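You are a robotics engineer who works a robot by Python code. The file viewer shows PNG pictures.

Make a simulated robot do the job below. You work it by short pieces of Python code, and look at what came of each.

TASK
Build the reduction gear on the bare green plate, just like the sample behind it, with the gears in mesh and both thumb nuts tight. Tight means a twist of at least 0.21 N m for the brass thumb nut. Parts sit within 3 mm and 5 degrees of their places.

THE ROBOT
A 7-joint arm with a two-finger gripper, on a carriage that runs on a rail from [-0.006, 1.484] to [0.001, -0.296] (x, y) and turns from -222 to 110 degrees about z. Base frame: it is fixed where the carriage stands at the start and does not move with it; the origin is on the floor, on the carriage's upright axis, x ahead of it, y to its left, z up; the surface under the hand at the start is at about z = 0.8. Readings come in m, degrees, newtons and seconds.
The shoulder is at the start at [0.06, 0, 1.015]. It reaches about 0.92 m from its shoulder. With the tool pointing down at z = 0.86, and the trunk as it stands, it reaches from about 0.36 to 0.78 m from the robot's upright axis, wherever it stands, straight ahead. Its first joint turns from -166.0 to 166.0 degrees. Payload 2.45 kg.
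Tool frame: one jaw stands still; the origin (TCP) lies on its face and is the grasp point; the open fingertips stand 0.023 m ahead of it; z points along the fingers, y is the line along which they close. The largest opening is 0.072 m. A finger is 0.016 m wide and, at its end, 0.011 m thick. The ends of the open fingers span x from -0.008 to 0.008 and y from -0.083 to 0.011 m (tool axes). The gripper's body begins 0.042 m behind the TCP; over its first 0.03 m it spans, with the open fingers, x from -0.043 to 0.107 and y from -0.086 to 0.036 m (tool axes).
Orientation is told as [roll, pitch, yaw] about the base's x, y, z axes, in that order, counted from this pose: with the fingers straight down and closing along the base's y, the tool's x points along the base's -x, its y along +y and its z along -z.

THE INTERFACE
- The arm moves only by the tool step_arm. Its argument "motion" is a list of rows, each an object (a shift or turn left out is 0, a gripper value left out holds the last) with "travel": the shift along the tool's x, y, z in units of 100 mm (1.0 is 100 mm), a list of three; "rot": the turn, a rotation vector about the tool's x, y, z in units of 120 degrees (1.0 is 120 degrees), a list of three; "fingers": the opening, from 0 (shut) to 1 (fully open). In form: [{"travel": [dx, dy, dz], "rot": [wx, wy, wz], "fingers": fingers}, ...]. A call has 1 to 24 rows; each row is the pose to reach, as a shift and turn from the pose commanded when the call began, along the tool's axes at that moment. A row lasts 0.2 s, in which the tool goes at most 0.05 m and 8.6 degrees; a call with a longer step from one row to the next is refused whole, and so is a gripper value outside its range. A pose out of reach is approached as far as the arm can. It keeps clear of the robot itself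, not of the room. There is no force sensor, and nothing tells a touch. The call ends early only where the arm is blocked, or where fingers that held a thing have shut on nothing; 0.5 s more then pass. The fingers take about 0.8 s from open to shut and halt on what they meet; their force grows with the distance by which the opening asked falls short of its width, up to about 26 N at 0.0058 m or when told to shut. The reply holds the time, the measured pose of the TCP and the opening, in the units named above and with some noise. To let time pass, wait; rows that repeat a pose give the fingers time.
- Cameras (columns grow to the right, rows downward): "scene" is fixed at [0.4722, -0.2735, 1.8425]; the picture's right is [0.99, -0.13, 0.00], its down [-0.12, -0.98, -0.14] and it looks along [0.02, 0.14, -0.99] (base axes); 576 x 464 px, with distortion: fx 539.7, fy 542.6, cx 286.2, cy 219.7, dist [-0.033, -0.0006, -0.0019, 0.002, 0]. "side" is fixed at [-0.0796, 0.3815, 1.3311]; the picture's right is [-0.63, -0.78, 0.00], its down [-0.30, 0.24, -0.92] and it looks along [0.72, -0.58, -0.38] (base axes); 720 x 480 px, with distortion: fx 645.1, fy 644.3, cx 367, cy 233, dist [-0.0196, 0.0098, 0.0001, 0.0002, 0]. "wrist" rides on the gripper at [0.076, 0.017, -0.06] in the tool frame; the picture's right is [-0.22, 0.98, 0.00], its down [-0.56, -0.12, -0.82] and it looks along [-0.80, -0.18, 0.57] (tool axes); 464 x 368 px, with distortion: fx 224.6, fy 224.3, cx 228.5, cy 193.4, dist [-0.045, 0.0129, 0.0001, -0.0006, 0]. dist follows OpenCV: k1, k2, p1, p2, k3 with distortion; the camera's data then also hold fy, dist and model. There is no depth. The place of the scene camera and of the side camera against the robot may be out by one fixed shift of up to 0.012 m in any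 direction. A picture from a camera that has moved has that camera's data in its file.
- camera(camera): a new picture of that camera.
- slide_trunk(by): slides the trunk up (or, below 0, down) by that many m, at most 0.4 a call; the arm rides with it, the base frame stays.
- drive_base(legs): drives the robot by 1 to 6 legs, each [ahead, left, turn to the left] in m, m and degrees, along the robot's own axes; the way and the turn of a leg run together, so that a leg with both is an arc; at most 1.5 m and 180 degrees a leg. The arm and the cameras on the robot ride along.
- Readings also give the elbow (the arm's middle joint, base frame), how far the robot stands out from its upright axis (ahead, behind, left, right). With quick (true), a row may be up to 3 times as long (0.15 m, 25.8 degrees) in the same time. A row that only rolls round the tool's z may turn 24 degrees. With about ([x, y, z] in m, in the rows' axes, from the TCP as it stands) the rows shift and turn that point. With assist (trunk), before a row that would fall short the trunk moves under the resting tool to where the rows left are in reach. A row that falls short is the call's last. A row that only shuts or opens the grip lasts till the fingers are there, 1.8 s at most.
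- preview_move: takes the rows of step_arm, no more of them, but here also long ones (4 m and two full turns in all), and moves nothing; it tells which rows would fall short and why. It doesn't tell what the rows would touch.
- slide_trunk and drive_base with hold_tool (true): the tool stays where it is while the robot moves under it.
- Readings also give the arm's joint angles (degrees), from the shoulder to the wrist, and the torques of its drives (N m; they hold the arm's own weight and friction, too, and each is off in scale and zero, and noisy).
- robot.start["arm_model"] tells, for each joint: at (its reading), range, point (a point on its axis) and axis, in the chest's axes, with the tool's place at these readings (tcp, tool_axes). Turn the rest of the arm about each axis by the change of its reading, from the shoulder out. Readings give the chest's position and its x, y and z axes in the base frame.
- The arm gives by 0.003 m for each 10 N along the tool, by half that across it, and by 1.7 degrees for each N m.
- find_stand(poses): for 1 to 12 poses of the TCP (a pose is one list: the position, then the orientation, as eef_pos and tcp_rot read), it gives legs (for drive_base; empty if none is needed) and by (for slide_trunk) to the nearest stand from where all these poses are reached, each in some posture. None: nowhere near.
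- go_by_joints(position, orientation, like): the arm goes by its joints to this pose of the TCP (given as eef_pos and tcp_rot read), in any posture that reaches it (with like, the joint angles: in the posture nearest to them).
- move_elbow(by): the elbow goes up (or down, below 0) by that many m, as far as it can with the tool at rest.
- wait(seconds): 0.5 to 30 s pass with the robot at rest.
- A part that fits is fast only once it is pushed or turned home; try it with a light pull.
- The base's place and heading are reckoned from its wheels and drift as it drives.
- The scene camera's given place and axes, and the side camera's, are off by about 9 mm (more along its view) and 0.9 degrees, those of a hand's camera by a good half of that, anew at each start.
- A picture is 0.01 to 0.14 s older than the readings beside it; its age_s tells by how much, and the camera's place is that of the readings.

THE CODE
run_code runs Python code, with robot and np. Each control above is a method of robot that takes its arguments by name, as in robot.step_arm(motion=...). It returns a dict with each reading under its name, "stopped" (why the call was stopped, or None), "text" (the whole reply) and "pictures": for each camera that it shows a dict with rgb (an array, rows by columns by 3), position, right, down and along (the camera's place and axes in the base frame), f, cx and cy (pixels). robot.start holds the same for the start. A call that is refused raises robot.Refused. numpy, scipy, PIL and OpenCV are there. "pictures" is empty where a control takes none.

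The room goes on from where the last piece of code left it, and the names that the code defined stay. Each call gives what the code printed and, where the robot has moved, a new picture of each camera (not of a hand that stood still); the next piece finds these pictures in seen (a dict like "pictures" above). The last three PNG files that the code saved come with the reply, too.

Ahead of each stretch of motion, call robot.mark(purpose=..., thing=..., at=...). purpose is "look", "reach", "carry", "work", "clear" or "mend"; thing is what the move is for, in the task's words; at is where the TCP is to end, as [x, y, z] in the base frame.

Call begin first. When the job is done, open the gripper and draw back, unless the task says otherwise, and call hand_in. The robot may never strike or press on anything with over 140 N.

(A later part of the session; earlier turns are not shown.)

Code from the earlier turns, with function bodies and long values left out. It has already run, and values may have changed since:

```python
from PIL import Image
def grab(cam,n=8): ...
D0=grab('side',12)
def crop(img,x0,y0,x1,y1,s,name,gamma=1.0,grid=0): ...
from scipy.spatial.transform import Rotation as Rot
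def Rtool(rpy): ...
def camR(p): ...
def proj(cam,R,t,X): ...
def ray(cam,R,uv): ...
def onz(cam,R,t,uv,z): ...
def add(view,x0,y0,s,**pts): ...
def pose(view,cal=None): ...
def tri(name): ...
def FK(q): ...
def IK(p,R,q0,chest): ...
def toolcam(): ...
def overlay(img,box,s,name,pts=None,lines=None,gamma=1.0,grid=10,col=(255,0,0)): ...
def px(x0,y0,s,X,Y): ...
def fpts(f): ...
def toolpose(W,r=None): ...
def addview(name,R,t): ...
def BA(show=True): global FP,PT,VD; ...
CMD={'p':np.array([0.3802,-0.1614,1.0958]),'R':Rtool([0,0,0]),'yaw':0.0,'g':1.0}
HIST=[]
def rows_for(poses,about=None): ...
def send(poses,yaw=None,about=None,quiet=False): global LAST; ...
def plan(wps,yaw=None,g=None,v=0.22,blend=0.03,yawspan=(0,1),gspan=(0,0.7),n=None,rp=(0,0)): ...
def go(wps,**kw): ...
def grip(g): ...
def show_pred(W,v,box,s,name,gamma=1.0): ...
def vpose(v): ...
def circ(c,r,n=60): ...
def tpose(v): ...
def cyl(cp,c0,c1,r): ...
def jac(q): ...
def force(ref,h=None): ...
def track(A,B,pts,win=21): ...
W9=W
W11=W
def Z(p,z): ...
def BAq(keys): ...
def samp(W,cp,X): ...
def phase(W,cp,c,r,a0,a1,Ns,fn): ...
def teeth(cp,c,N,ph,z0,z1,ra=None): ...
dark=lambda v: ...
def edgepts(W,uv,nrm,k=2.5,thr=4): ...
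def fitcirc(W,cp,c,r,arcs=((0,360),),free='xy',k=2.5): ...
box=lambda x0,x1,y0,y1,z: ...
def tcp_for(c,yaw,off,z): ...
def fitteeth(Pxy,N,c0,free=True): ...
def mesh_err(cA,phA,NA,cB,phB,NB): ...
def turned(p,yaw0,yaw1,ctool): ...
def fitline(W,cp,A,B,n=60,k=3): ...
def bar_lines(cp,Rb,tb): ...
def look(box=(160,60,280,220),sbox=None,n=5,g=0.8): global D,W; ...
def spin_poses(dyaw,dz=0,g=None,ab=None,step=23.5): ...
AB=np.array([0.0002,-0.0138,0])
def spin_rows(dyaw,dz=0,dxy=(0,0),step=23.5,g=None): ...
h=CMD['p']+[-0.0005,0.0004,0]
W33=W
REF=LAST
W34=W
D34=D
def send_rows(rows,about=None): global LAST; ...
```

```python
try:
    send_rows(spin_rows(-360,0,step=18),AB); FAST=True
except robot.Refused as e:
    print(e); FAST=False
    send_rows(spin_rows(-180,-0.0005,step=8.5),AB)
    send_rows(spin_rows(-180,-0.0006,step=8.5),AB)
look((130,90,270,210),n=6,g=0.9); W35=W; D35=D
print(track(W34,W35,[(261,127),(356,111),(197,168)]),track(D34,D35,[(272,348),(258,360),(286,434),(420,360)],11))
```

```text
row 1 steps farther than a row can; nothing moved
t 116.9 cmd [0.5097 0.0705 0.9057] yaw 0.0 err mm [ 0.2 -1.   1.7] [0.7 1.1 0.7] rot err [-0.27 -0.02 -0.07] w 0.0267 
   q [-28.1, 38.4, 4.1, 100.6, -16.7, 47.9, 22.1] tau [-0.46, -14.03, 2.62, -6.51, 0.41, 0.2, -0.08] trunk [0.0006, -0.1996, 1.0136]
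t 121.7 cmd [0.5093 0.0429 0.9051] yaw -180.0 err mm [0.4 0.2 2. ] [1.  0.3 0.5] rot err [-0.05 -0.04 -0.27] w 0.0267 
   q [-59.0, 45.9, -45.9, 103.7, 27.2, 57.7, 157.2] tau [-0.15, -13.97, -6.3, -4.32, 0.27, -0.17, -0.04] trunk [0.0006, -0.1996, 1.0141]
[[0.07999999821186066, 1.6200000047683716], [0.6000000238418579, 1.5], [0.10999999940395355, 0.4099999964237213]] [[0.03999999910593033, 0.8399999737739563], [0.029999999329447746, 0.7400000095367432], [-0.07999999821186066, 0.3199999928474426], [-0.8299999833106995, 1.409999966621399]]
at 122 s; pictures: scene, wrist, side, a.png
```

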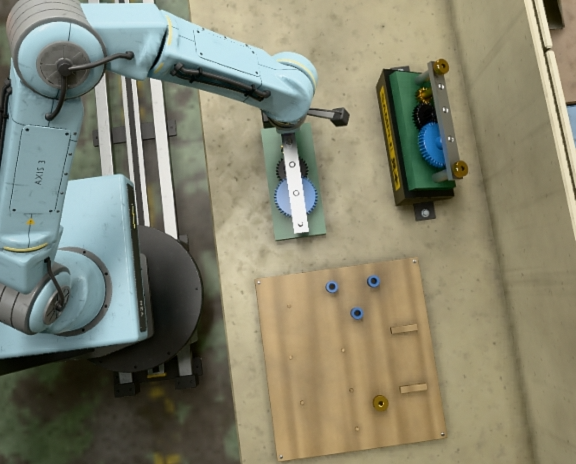

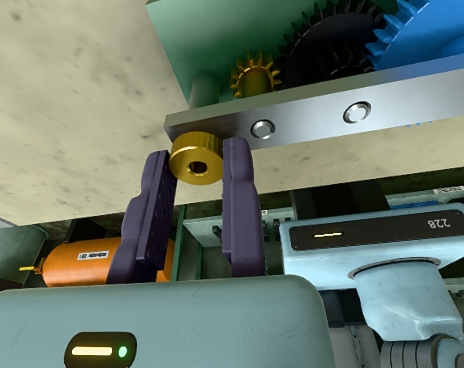

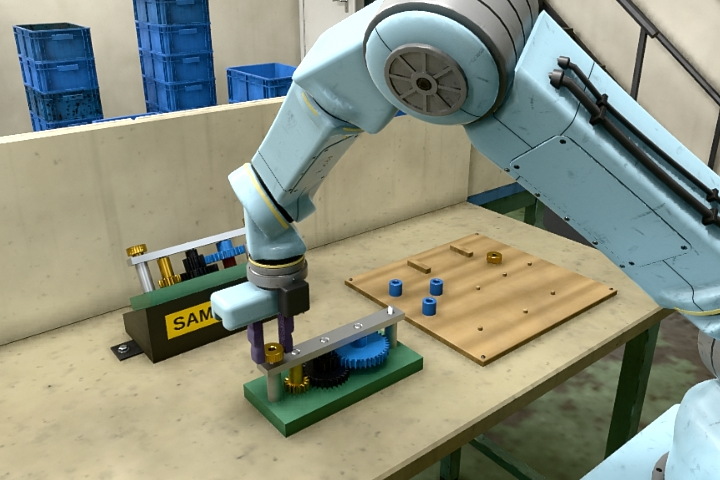

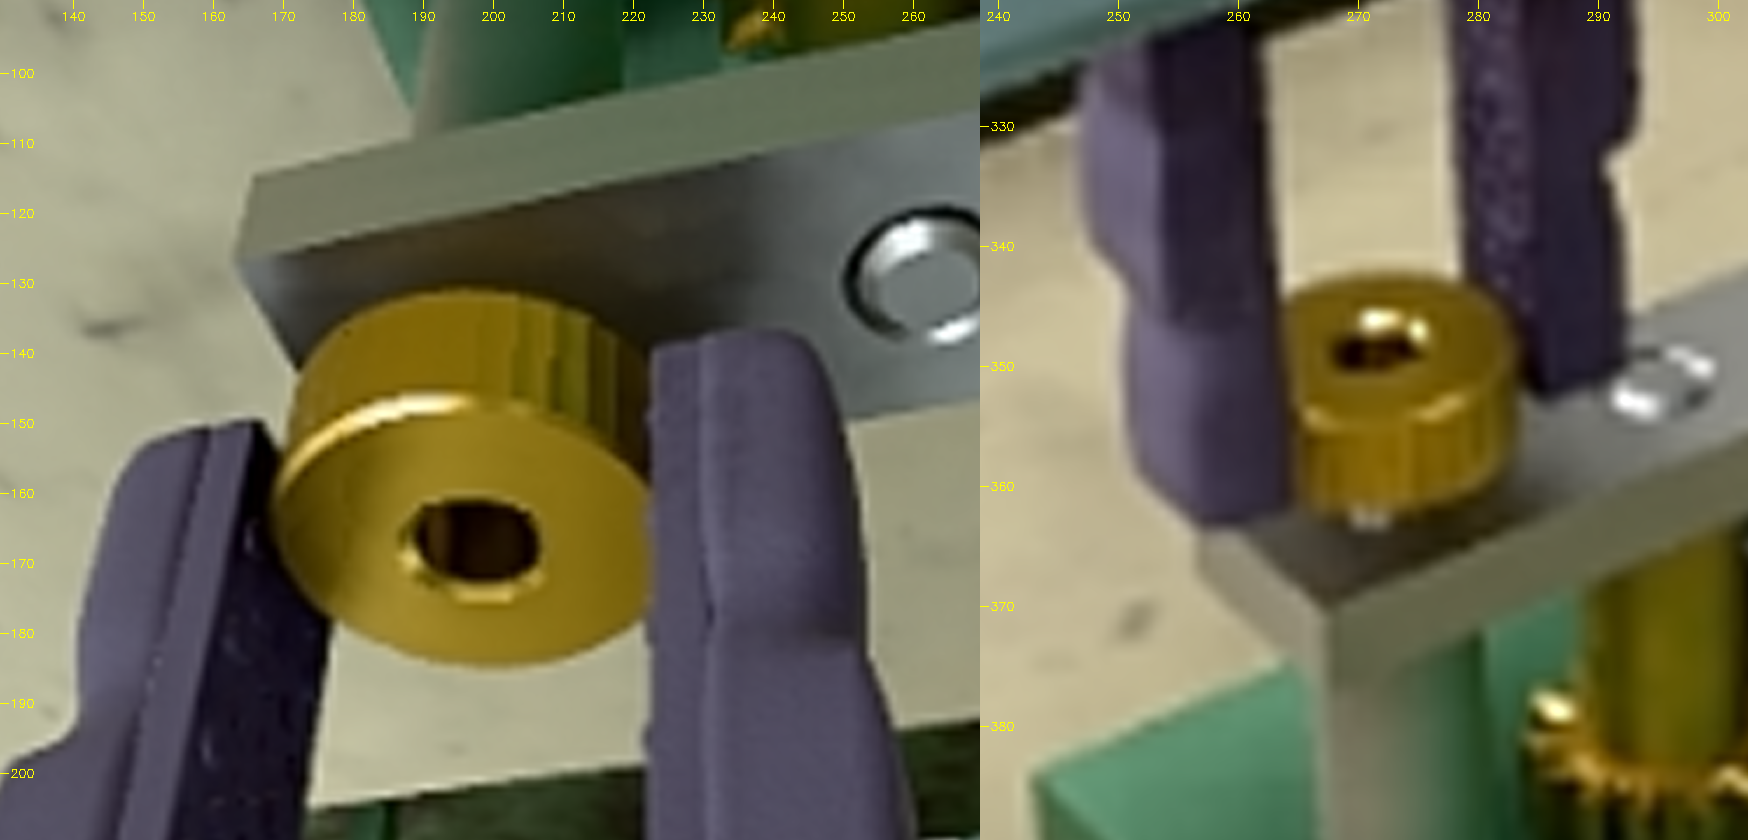

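```python
REF=LAST
go([Z(CMD['p'],0.9087)],v=0.02); F=force(REF); Wp=grab('wrist',4); mv=track(W35,Wp,[(262,129),(357,113),(197,168)]); print(mv)
def rewind(dyaw,zend,g=0.48,lift=0.0135):
    # let go, rise over the nut, roll back, come down beside it again
    p0=CMD['p'].copy(); R0_=CMD['R']; R1=Rtool([0,0,CMD['yaw']+dyaw]); c=p0+R0_@AB
    rows=[]; row=lambda p,a,g:{'travel':(R0_.T@(p-p0)/0.1).tolist(),'rot':[0,0,-a/120],'fingers':g}
    rows.append(row(p0,0,g))
    pa=Z(p0+R0_@[0,0.002,0],zend+0.003); rows.append(row(pa,0,g))
    pb=Z(pa,zend+lift); rows.append(row(pb,0,g))
    n=int(np.ceil((abs(dyaw)-12)/23.8))
    for a in np.r_[6,6+(dyaw-12)*np.arange(1,n+1)/n,dyaw]: rows.append(row(pb,float(a),g))
    p1=c-R1@AB
    if np.linalg.norm((p1-p0)[:2])>0.002: rows.append(row(Z(p1+R1@[0,0.002,0],zend+lift),dyaw,g))
    rows.append(row(Z(p1+R1@[0,0.002,0],zend+0.009),dyaw,g)); rows.append(row(Z(p1+R1@[0,0.0018,0],zend+0.002),dyaw,g)); rows.append(row(Z(p1,zend),dyaw,g))
    return send_rows(rows)
if F[2]<-4.5:
    rewind(360,0.9068)
    look((130,90,270,210),n=6,g=0.9); print(track(W35,W,[(262,129),(357,113),(197,168)]))
```

```text
t 122.4 cmd [0.5093 0.0429 0.9087] err mm [ 0.4  0.3 -1.6] [ 0.7 -0.1 -3.5] rot err [-0.14  0.05 -0.12] w 0.0267 
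   q [-59.1, 45.8, -45.9, 103.8, 27.1, 57.8, 157.2] tau [-0.28, -17.7, -9.51, -7.79, 0.07, 0.16, -0.15] trunk [0.0011, -0.1993, 1.0139]
   F on tool [  0.2   0.4 -11.8] dtau [-0.13 -3.73 -3.21 -3.47 -0.2   0.33 -0.11]
[[0.0, 0.009999999776482582], [-0.15000000596046448, 0.14000000059604645], [0.009999999776482582, 0.0]]
t 127.6 cmd [0.5093 0.0429 0.9068] yaw 180.0 err mm [ 0.1 -0.5  0.2] [ 0.3 -0.3 -0.5] rot err [-0.08 -0.29 -0.09] w 0.0348 
   q [1.0, 44.7, 43.6, 103.9, -55.7, 56.3, -132.1] tau [-0.92, -14.2, 8.98, -5.72, 0.28, -0.6, -0.04] trunk [0.0008, -0.1997, 1.014]
[[-0.9700000286102295, -0.75], [-1.7400000095367432, -0.4699999988079071], [-0.8600000143051147, -1.2899999618530273]]
at 128 s; pictures: scene, wrist, side, a.png
```

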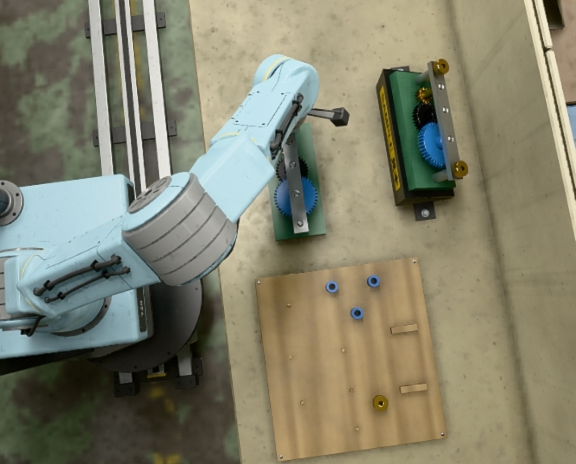

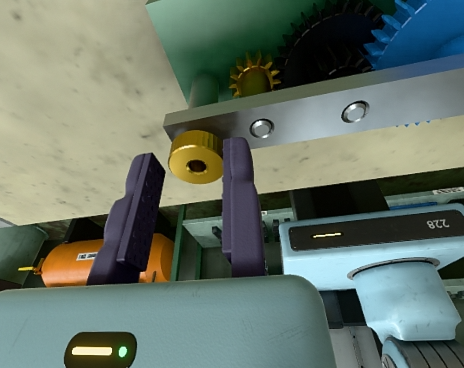

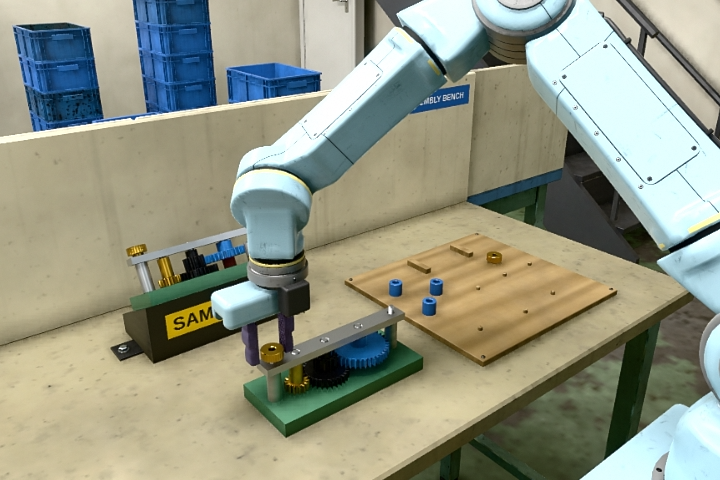

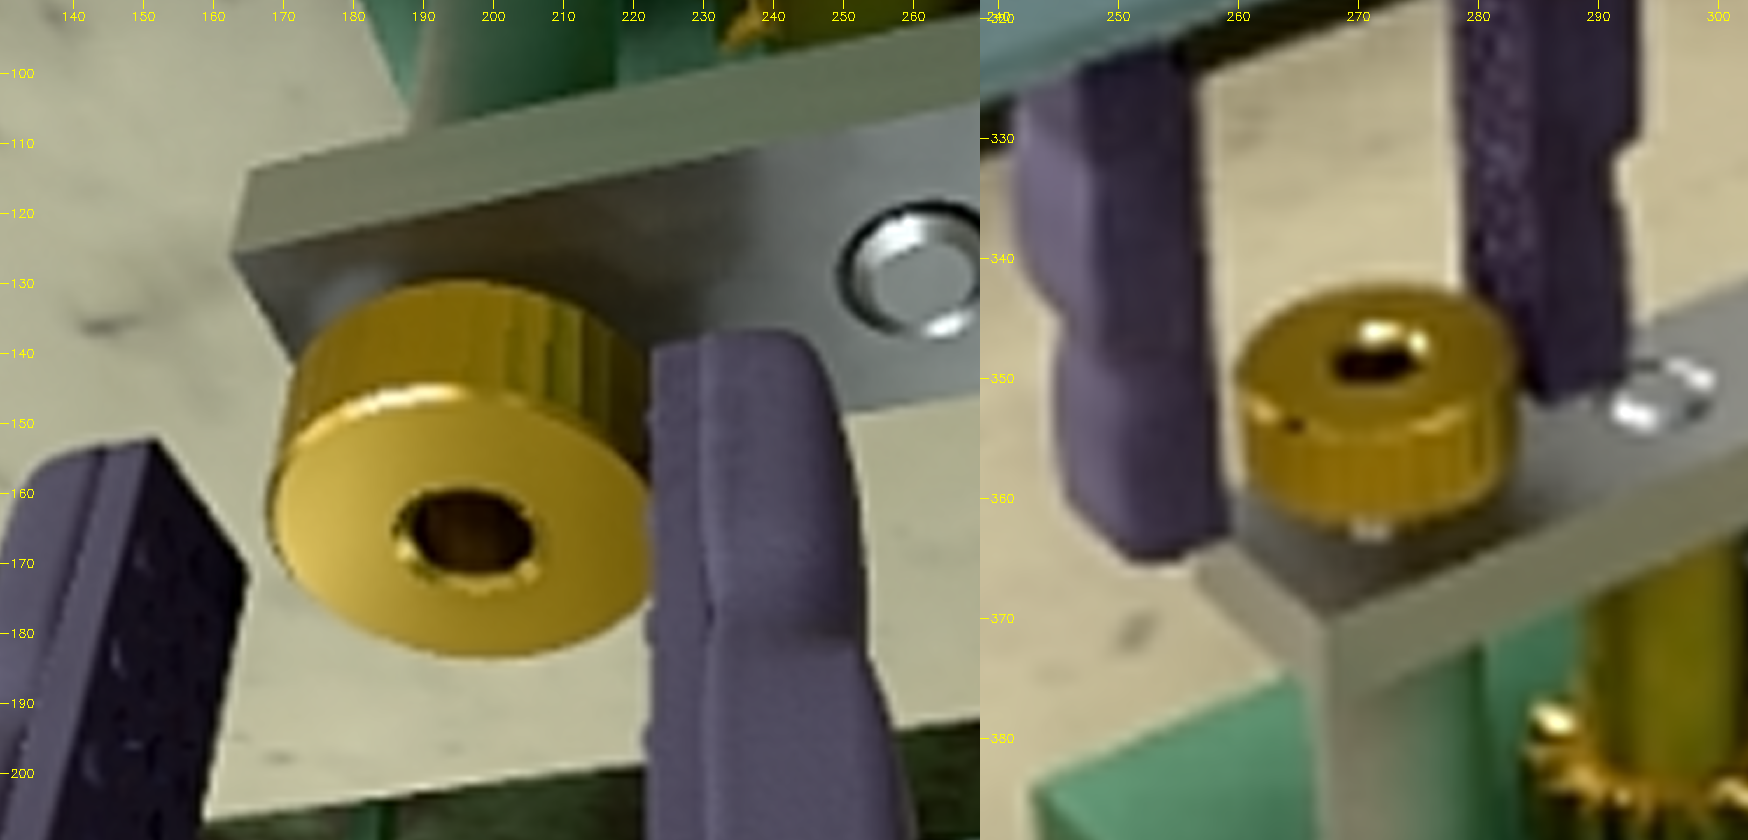

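```python
tz=np.array([h['joint torques'][6] for h in HIST]); print('tau7 free',tz.mean(),tz.std()); T0=tz.mean()
AB=np.array([0.0002,-0.0139,0])
def stroke(total=360,part=180,lim=0.15):
    done=0
    while done<total-1e-6:
        a=min(part,total-done); r=send_rows(spin_rows(-a,-0.00125*a/360,step=8.5),AB); done+=a
        tq=r['joint torques'][6]-T0; print('   twist',round(tq,3))
        if r['stopped'] or abs(tq)>lim: return False
    return True
grip(0.335)
ok=stroke(); Wa=grab('wrist',4); Da=grab('side',5); print(track(D35,Da,[(272,349),(380,350)],11))
if ok:
    rewind(360,CMD['p'][2]); grip(0.335); ok=stroke()
look((130,90,270,210),n=6,g=0.9); print(track(Da,D,[(272,350)],11),track(Wa,W,[(262,130),(357,114),(197,167)]))
```

```text
tau7 free -0.0836231884057971 0.043704243633464236
t 128.2 cmd [0.5093 0.0429 0.9068] err mm [ 0.1 -0.1  0.2] [ 0.3  0.  -0.5] rot err [-0.21 -0.24 -0.1 ] w 0.0272 
   q [0.9, 44.7, 43.5, 103.8, -55.8, 56.5, -132.1] tau [-1.4, -14.2, 9.28, -6.5, 0.12, -0.58, -0.09] trunk [0.0008, -0.1997, 1.0139]
t 133.2 cmd [0.5097 0.0707 0.9062] yaw 0.0 err mm [1.3 0.3 0.2] [ 1.4 -0.7 -0.2] rot err [-0.12 -0.08 -0.24] w 0.0272 
   q [-29.4, 38.5, 2.2, 100.6, -14.8, 47.7, 20.7] tau [-1.58, -15.35, 3.67, -6.1, 0.64, 0.3, -0.06] trunk [0.0009, -0.1997, 1.014]
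   twist 0.024
t 137.9 cmd [0.5093 0.0429 0.9056] yaw -180.0 err mm [1.  0.6 0. ] [-0.1 -0.  -1.4] rot err [-0.01 -0.29 -0.16] w 0.0272 
   q [-59.9, 46.3, -47.2, 103.9, 28.4, 58.1, 156.0] tau [-1.01, -14.27, -5.88, -4.87, 0.38, 0.7, -0.08] trunk [0.0009, -0.1996, 1.0136]
   twist 0.004
[[0.1599999964237213, 0.7799999713897705], [0.009999999776482582, -0.029999999329447746]]
t 143.0 cmd [0.5093 0.0429 0.9056] yaw 180.0 err mm [ 0.8  0.2 -0.1] [-0.4 -0.4 -1.6] rot err [-0.1  -0.25 -0.09] w 0.034 
   q [0.6, 44.7, 42.9, 103.9, -55.4, 55.8, -132.1] tau [-0.35, -13.97, 7.94, -5.72, -0.02, -0.46, -0.06] trunk [0.001, -0.1992, 1.0147]
t 143.6 cmd [0.5093 0.0429 0.9056] err mm [-0.4 -0.5  0.1] [-0.9  0.  -0.7] rot err [-0.07 -0.28 -0.06] w 0.0271 
   q [0.6, 44.7, 42.9, 104.1, -55.4, 55.7, -131.9] tau [0.05, -13.99, 8.13, -6.06, 0.11, -0.13, -0.19] trunk [0.0011, -0.1991, 1.0146]
t 148.5 cmd [0.5097 0.0707 0.9049] yaw 0.0 err mm [0.9 0.1 0.2] [ 1.1 -1.  -0.5] rot err [-0.12  0.06 -0.13] w 0.0271 
   q [-29.8, 38.7, 1.6, 100.6, -14.1, 47.4, 20.1] tau [-1.09, -15.43, 1.74, -5.39, 0.15, 0.52, -0.04] trunk [0.0012, -0.1991, 1.0147]
   twist 0.044
t 153.4 cmd [0.5093 0.0429 0.9043] yaw -180.0 err mm [ 0.8 -0.9  0.1] [ 1.4 -0.3  0.6] rot err [ 0.24 -0.3  -0.5 ] w 0.0264 
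   q [-60.2, 47.0, -48.0, 104.0, 29.8, 58.4, 155.0] tau [-0.47, -14.82, -6.12, -4.32, 0.14, 0.46, -0.26] trunk [0.0012, -0.1991, 1.0149]
   twist -0.176
[[0.09000000357627869, 0.7900000214576721]] [[1.0199999809265137, 2.7699999809265137], [1.909999966621399, 2.5899999141693115], [0.7300000190734863, 1.100000023841858]]
at 153 s; pictures: scene, wrist, side, a.png
```

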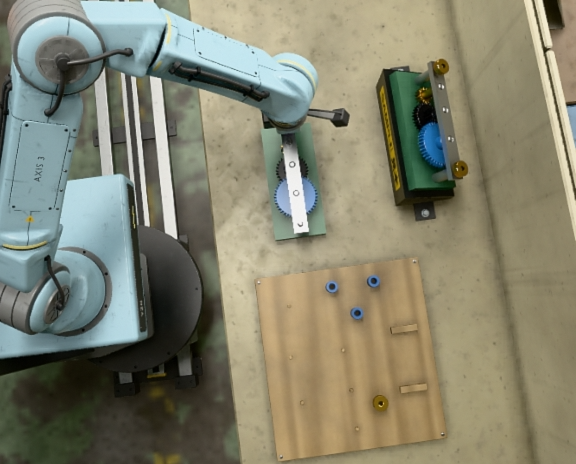

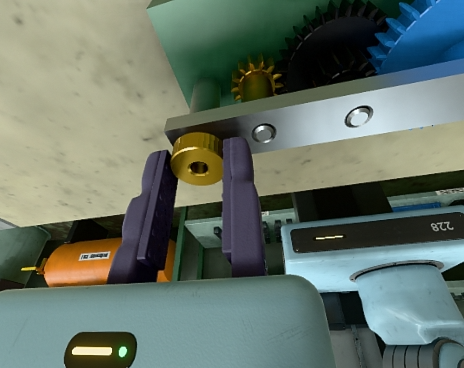

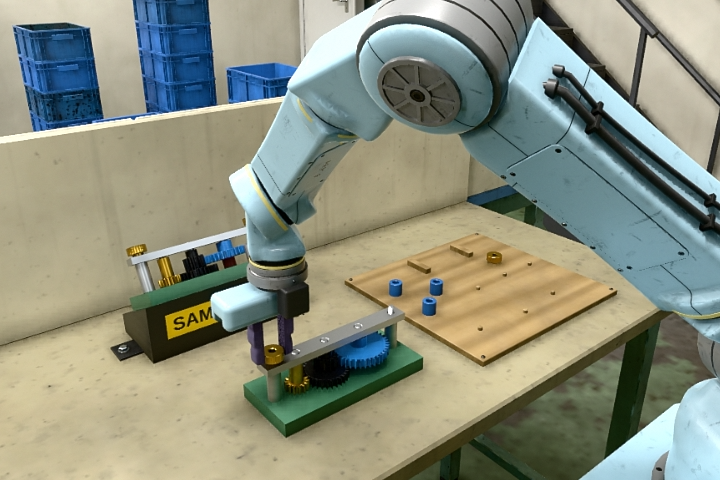

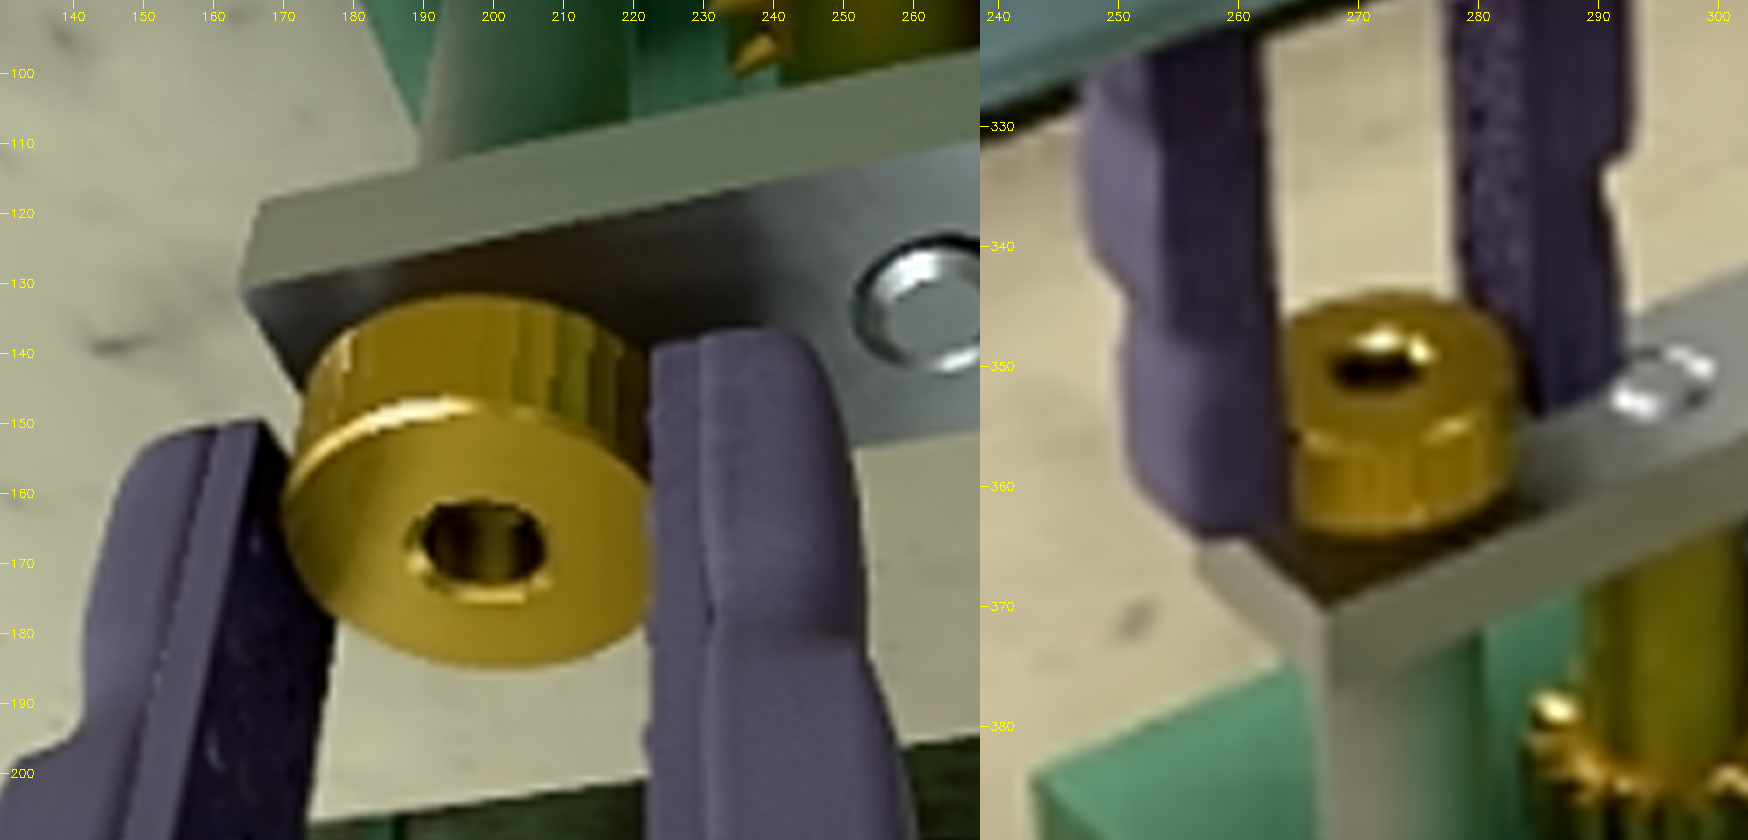

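```python
W36=grab('wrist',12); D36=grab('side',12); addview('w36',LAST['mR'],LAST['mt'])
tc=toolcam(); sp=pose('side')
for nm,Wx in(('w34',W34),('w35',W35),('wa',Wa),('w36',W36)):
    print(nm); fitcirc(Wx,tc,[0,-.0138,.0143],.0141,((140,290),),'yz',k=3)
def z_on_axis(cp,uv,c):
    r=ray(cp[0],cp[1],uv)[0]; s=((np.array(c)[:2]-cp[2][:2])@r[:2])/(r[:2]@r[:2]); return cp[2]+s*r
for nm,Dx,z in(('d34',D34,.8925),('d35',D35,.8913),('da',Da,.890),('d36',D36,.889)):
    print(nm); fitcirc(Dx,sp,Z(PT['tA'],z),.0137,((-100,10),),'z',k=2); fitcirc(Dx,sp,Z(PT['tA'],z-.0095),.014,((100,200),),'z',k=2)
print('tray'); fitcirc(D0,sp,PT['nut1'],.0137,((-120,10),),'z',k=2); fitcirc(D0,sp,PT['nut1']-[0,0,.0095],.014,((70,190),),'z',k=2)
a=crop(Wa['rgb'],160,120,230,190,12,None,0.8); b=crop(W36['rgb'],160,120,230,190,12,None,0.8); Image.fromarray(np.hstack([a,b])).save('a.png')
a=crop(W9['rgb'],415,262,464,318,14,None,0.8); b=crop(W11['rgb'],345,318,405,374,14,None,0.8); Image.fromarray(np.hstack([a,b])).save('b.png')
crop(D0['rgb'],120,236,160,270,22,'c.png',0.8,5)
```

```text
w34
  circle [0.0, -0.01379, 0.01504, 0.0141] n 50 / 50 med 0.21
w35
  circle [0.0, -0.01387, 0.01481, 0.0141] n 50 / 50 med 0.18
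wa
  circle [0.0, -0.01356, 0.01521, 0.0141] n 49 / 50 med 0.2
w36
  circle [0.0, -0.01292, 0.01435, 0.0141] n 47 / 50 med 0.16
d34
  circle [0.50998, 0.05594, 0.89344, 0.0137] n 36 / 37 med 0.07
  circle [0.50998, 0.05594, 0.88315, 0.014] n 32 / 34 med 0.17
d35
  circle [0.50998, 0.05594, 0.89223, 0.0137] n 37 / 37 med 0.06
  circle [0.50998, 0.05594, 0.88181, 0.014] n 32 / 34 med 0.1
da
  circle [0.50998, 0.05594, 0.89113, 0.0137] n 37 / 37 med 0.09
  circle [0.50998, 0.05594, 0.88068, 0.014] n 34 / 34 med 0.09
d36
  circle [0.50998, 0.05594, 0.8898, 0.0137] n 37 / 37 med 0.15
  circle [0.50998, 0.05594, 0.87961, 0.014] n 31 / 34 med 0.05
tray
  circle [0.53023, -0.44022, 0.82394, 0.0137] n 44 / 44 med 0.09
  circle [0.53023, -0.44022, 0.81076, 0.014] n 40 / 40 med 0.35
at 153 s; pictures: a.png, b.png, c.png
```

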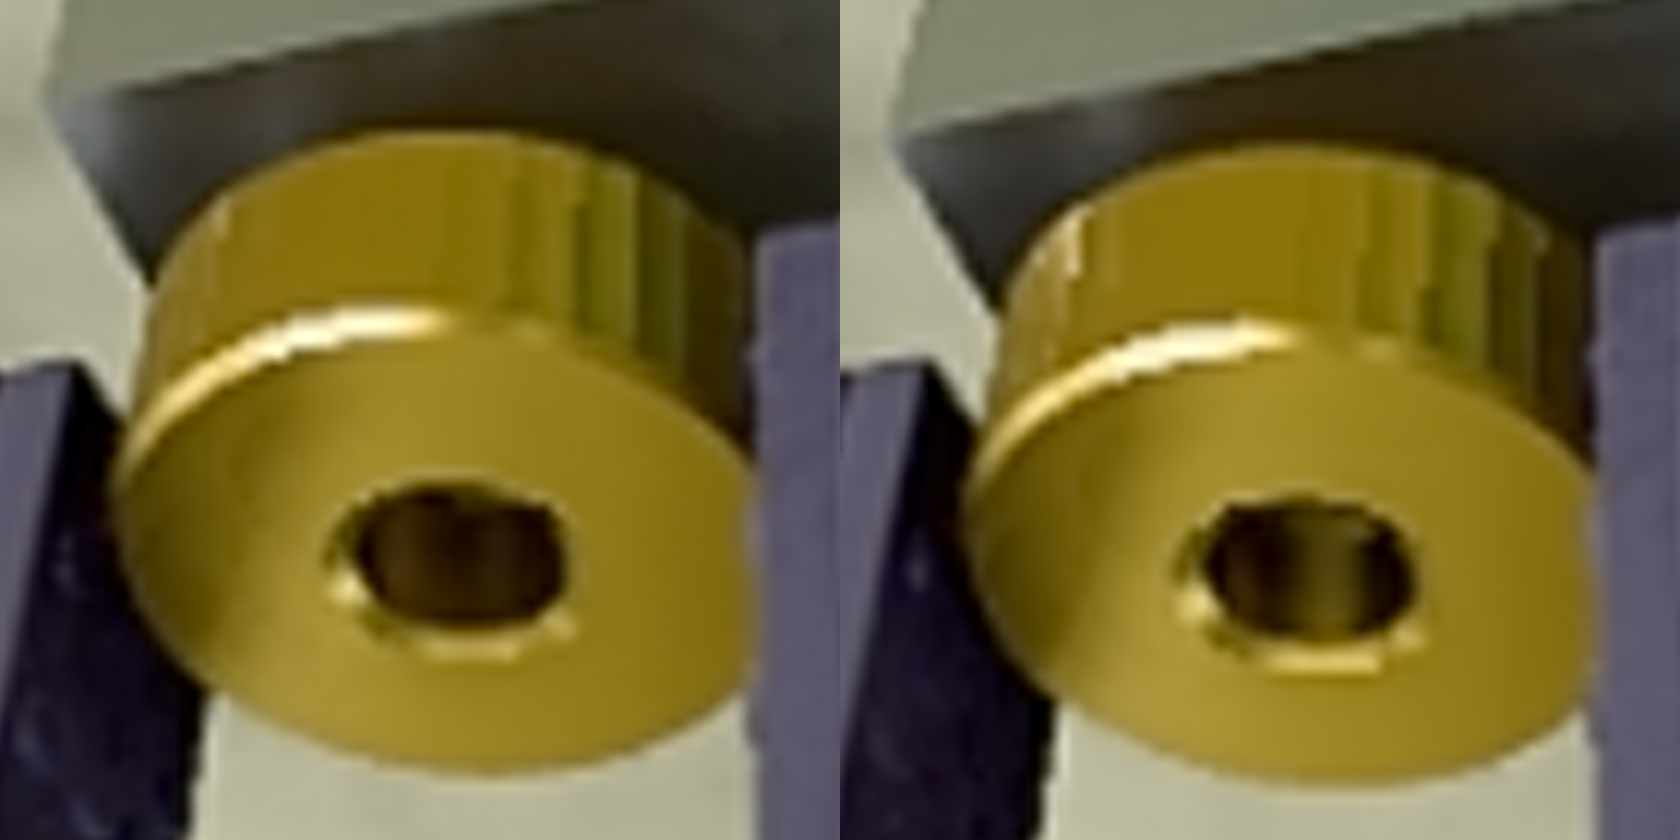

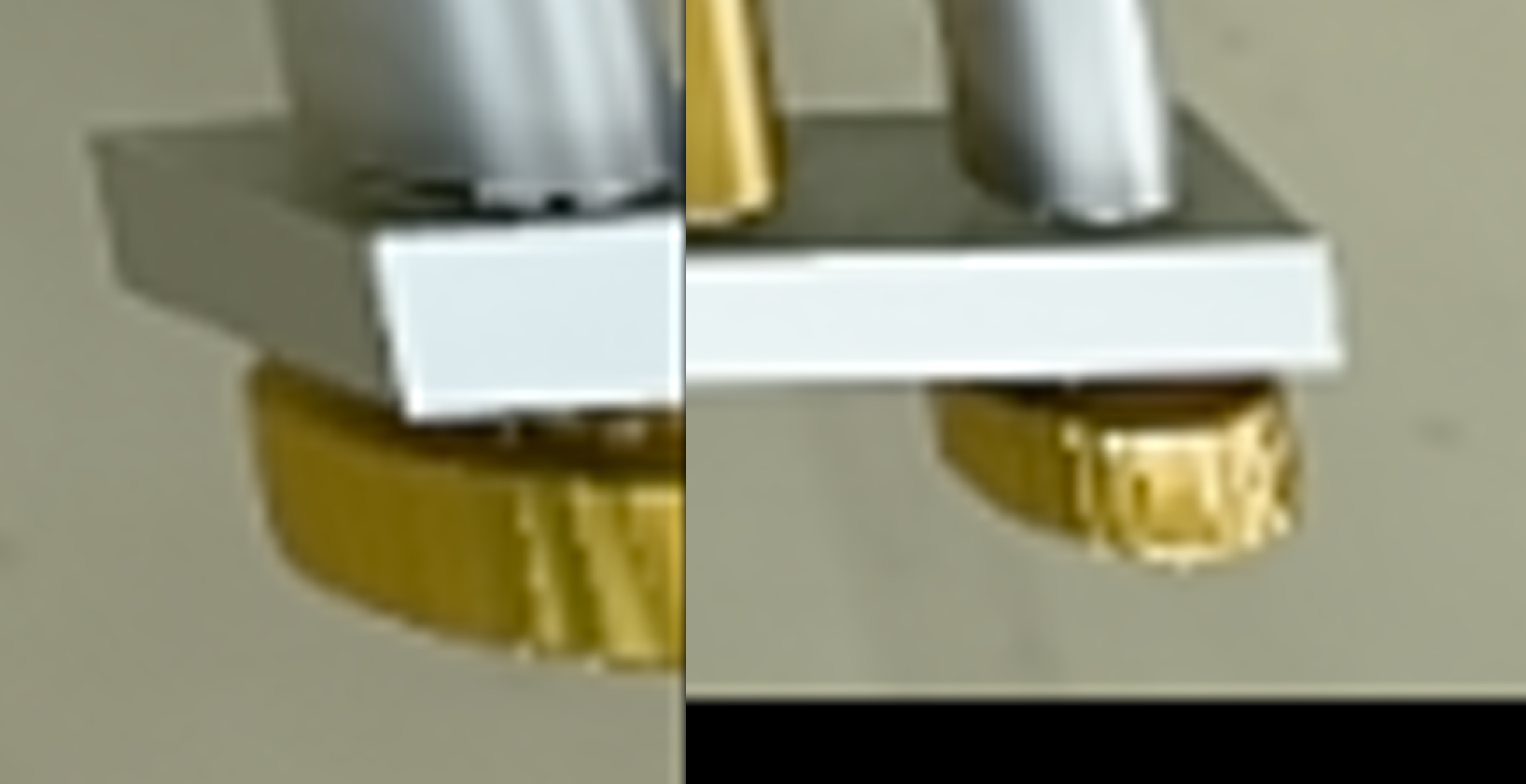

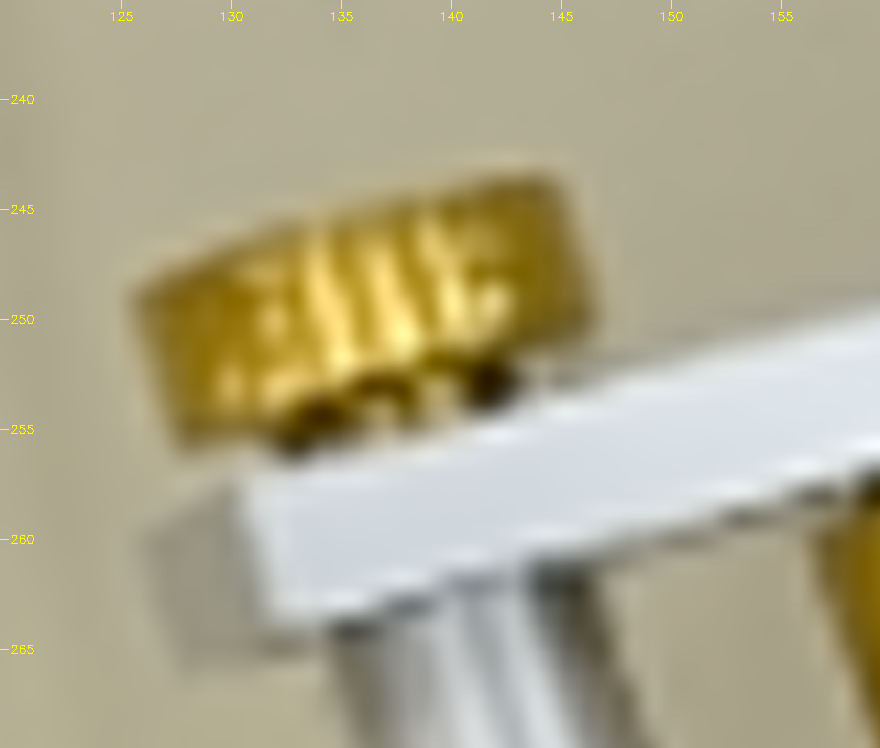

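```python
rewind(360,CMD['p'][2]-0.0003); grip(0.335); ok=stroke()
look((130,90,270,210),n=10,g=0.9)
def nutz(c,z):
    fitcirc(D,pose('side'),Z(c,z),.0137,((-100,10),),'z',k=2); fitcirc(D,pose('side'),Z(c,z-.0103),.014,((100,200),),'z',k=1.5)
nutz(PT['tA'],.8886); print(track(D36,D,[(272,351),(380,350)],11)); W37=W; D37=D
```

```text
t 158.5 cmd [0.5093 0.0429 0.904 ] yaw 180.0 err mm [-0.4 -0.1  1.3] [ 1.3  0.3 -0.1] rot err [-0.06 -0.02 -0.05] w 0.0344 
   q [-0.3, 44.5, 41.5, 103.8, -53.8, 55.2, -133.2] tau [-0.87, -14.31, 8.47, -6.69, 0.21, -0.5, -0.08] trunk [0.001, -0.1992, 1.0149]
t 159.2 cmd [0.5093 0.0429 0.904 ] err mm [-0.4  0.1  1.3] [ 1.3  0.6 -0.1] rot err [-0.08 -0.07 -0.04] w 0.0268 
   q [-0.3, 44.4, 41.4, 103.8, -53.8, 55.2, -133.2] tau [-0.18, -14.59, 7.69, -6.06, 0.13, -0.15, -0.12] trunk [0.0011, -0.1991, 1.0149]
t 164.0 cmd [0.5097 0.0707 0.9034] yaw 0.0 err mm [ 0.7 -1.1  0.1] [-0.  -0.8 -0.9] rot err [-0.11 -0.12 -0.18] w 0.0268 
   q [-30.3, 38.7, 1.0, 100.8, -13.6, 47.0, 20.0] tau [-1.02, -15.24, 2.34, -7.32, 0.47, -0.03, -0.09] trunk [0.0004, -0.1994, 1.0137]
   twist -0.006
t 168.8 cmd [0.5093 0.0429 0.9028] yaw -180.0 err mm [ 0.3 -0.1  0. ] [ 0.7  0.5 -1.3] rot err [ 0.12 -0.03 -0.1 ] w 0.0268 
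   q [-60.5, 47.5, -48.5, 103.9, 30.1, 59.1, 154.1] tau [0.18, -14.09, -6.37, -5.9, 0.17, 0.32, -0.17] trunk [0.0015, -0.1983, 1.0139]
   twist -0.086
  circle [0.50998, 0.05594, 0.88846, 0.0137] n 37 / 37 med 0.15
  circle [0.50998, 0.05594, 0.87836, 0.014] n 31 / 34 med 0.07
[[-0.009999999776482582, 0.8700000047683716], [0.0, -0.0]]
at 169 s; pictures: scene, wrist, side, a.png
```

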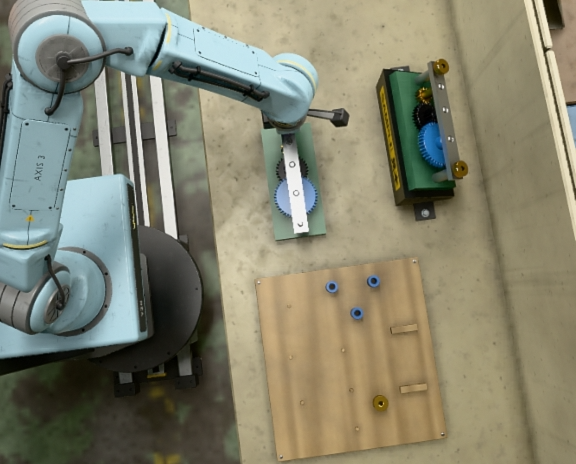

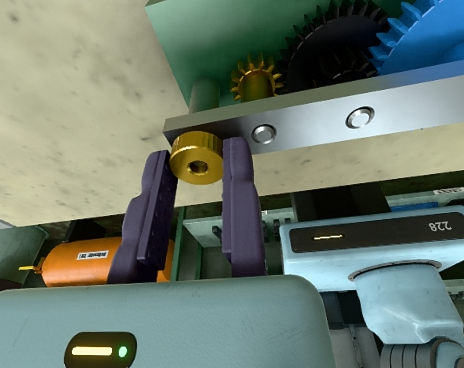

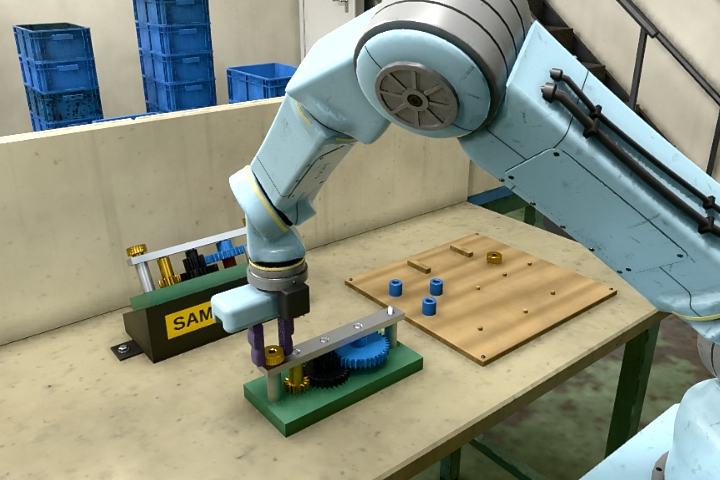

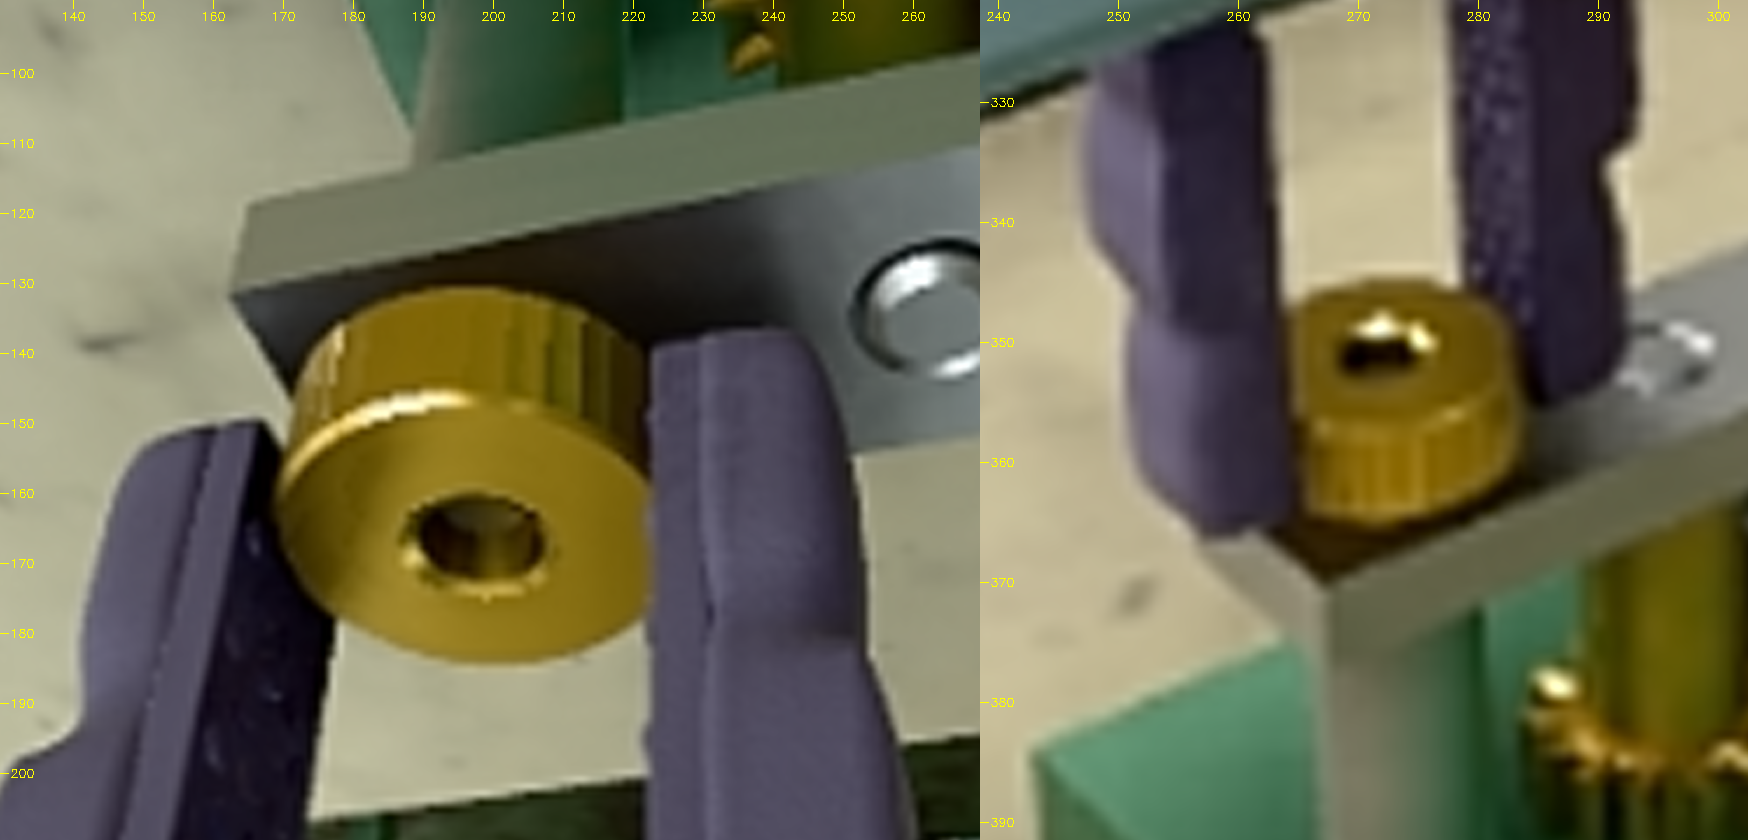

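```python
rewind(360,CMD['p'][2]-0.0002); grip(0); REF=LAST; ok=stroke(360,51,0.14)
look((130,90,270,210),n=10,g=0.9); print(track(D37,D,[(272,352),(380,350)],11))
```

```text
t 173.9 cmd [0.5093 0.0429 0.9026] yaw 180.0 err mm [0.9 0.7 1.2] [-0.1  0.2 -0.5] rot err [-0.25 -0.14 -0.23] w 0.0349 
   q [-0.7, 44.3, 41.0, 103.9, -53.6, 54.9, -132.8] tau [-0.19, -14.56, 7.98, -5.53, 0.11, -0.37, -0.06] trunk [0.0014, -0.1984, 1.0139]
t 174.9 cmd [0.5093 0.0429 0.9026] err mm [0.9 1.  1. ] [-0.2  0.4 -0.6] rot err [-0.25 -0.14 -0.23] w 0.0264 
   q [-0.7, 44.3, 41.0, 103.9, -53.6, 54.8, -132.7] tau [-0.04, -14.33, 7.4, -6.21, 0.04, -0.02, -0.15] trunk [0.0014, -0.1982, 1.0139]
t 176.6 cmd [0.4985 0.0482 0.9024] yaw 129.0 err mm [ 1.  -0.5  0.3] [-0.4 -0.5 -0.3] rot err [ 0.12 -0.03  0.33] w 0.027 
   q [-7.6, 40.6, 31.1, 105.4, -42.8, 49.2, -86.9] tau [0.41, -14.08, 5.04, -5.89, 0.04, 0.12, 0.15] trunk [0.0014, -0.1983, 1.0138]
   twist 0.234
[[-0.029999999329447746, 0.09000000357627869], [-47.060001373291016, -6.570000171661377]]
at 177 s; pictures: scene, wrist, side, a.png
```

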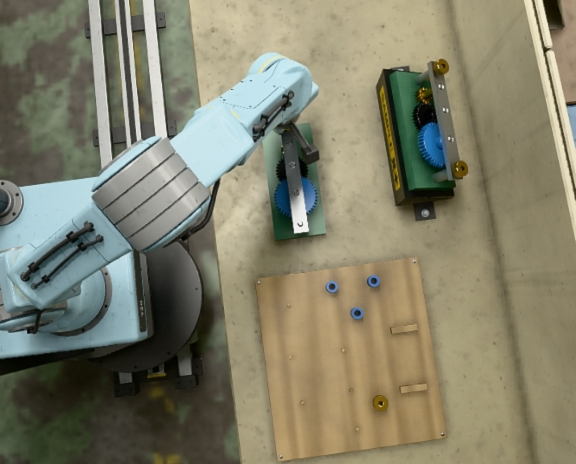

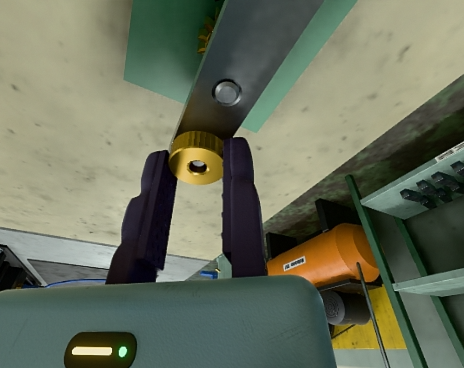

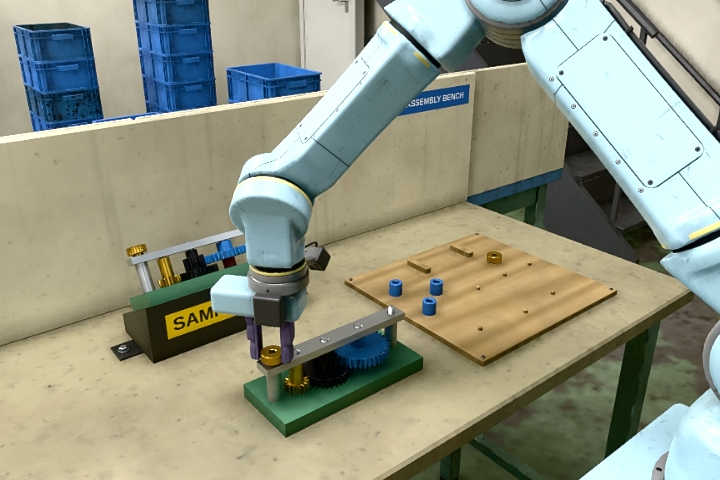

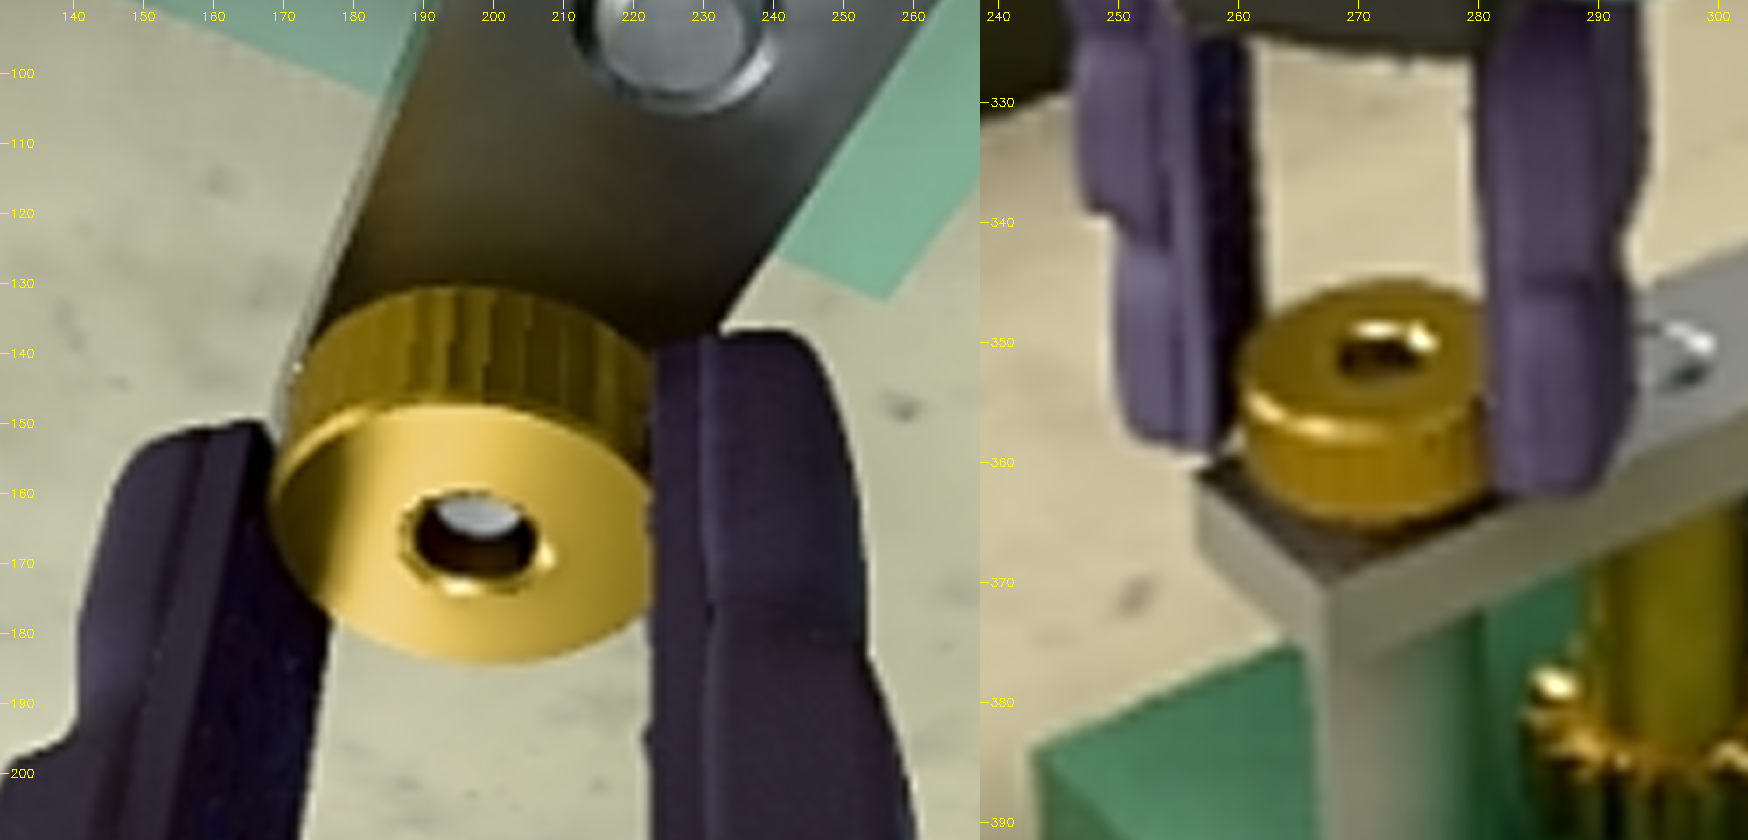

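```python
W38=W; D38=D
stroke(12,12); look((130,90,270,210),n=10,g=0.9)
def knurl(Wx,a0=-45,a1=65):
    a=np.radians(np.linspace(a0,a1,440)); tc=toolcam()
    return np.array([samp(Wx,tc,np.c_[.014*np.cos(a),-.0138+.014*np.sin(a),0*a+z]) for z in np.linspace(.0165,.0235,60)])
Image.fromarray(np.clip(np.vstack([knurl(W38),knurl(W)])*1.8,0,255).astype(np.uint8)).resize((1320,360)).save('b.png')
print(track(D38,D,[(245,385),(286,430),(420,358)],11))
```

```text
t 177.4 cmd [0.497  0.0507 0.9023] yaw 117.0 err mm [-0.2  0.5 -0.1] [-0.2  0.6  0.3] rot err [ 0.15 -0.15 -0.15] w 0.0264 
   q [-9.8, 39.9, 28.4, 105.5, -39.9, 48.0, -75.9] tau [-0.04, -14.55, 4.75, -5.73, 0.2, 0.34, -0.06] trunk [0.0014, -0.1982, 1.0139]
   twist 0.024
[[-0.07000000029802322, 0.10999999940395355], [0.009999999776482582, -0.009999999776482582], [-0.07999999821186066, 0.07999999821186066]]
at 177 s; pictures: scene, wrist, side, a.png, b.png
```

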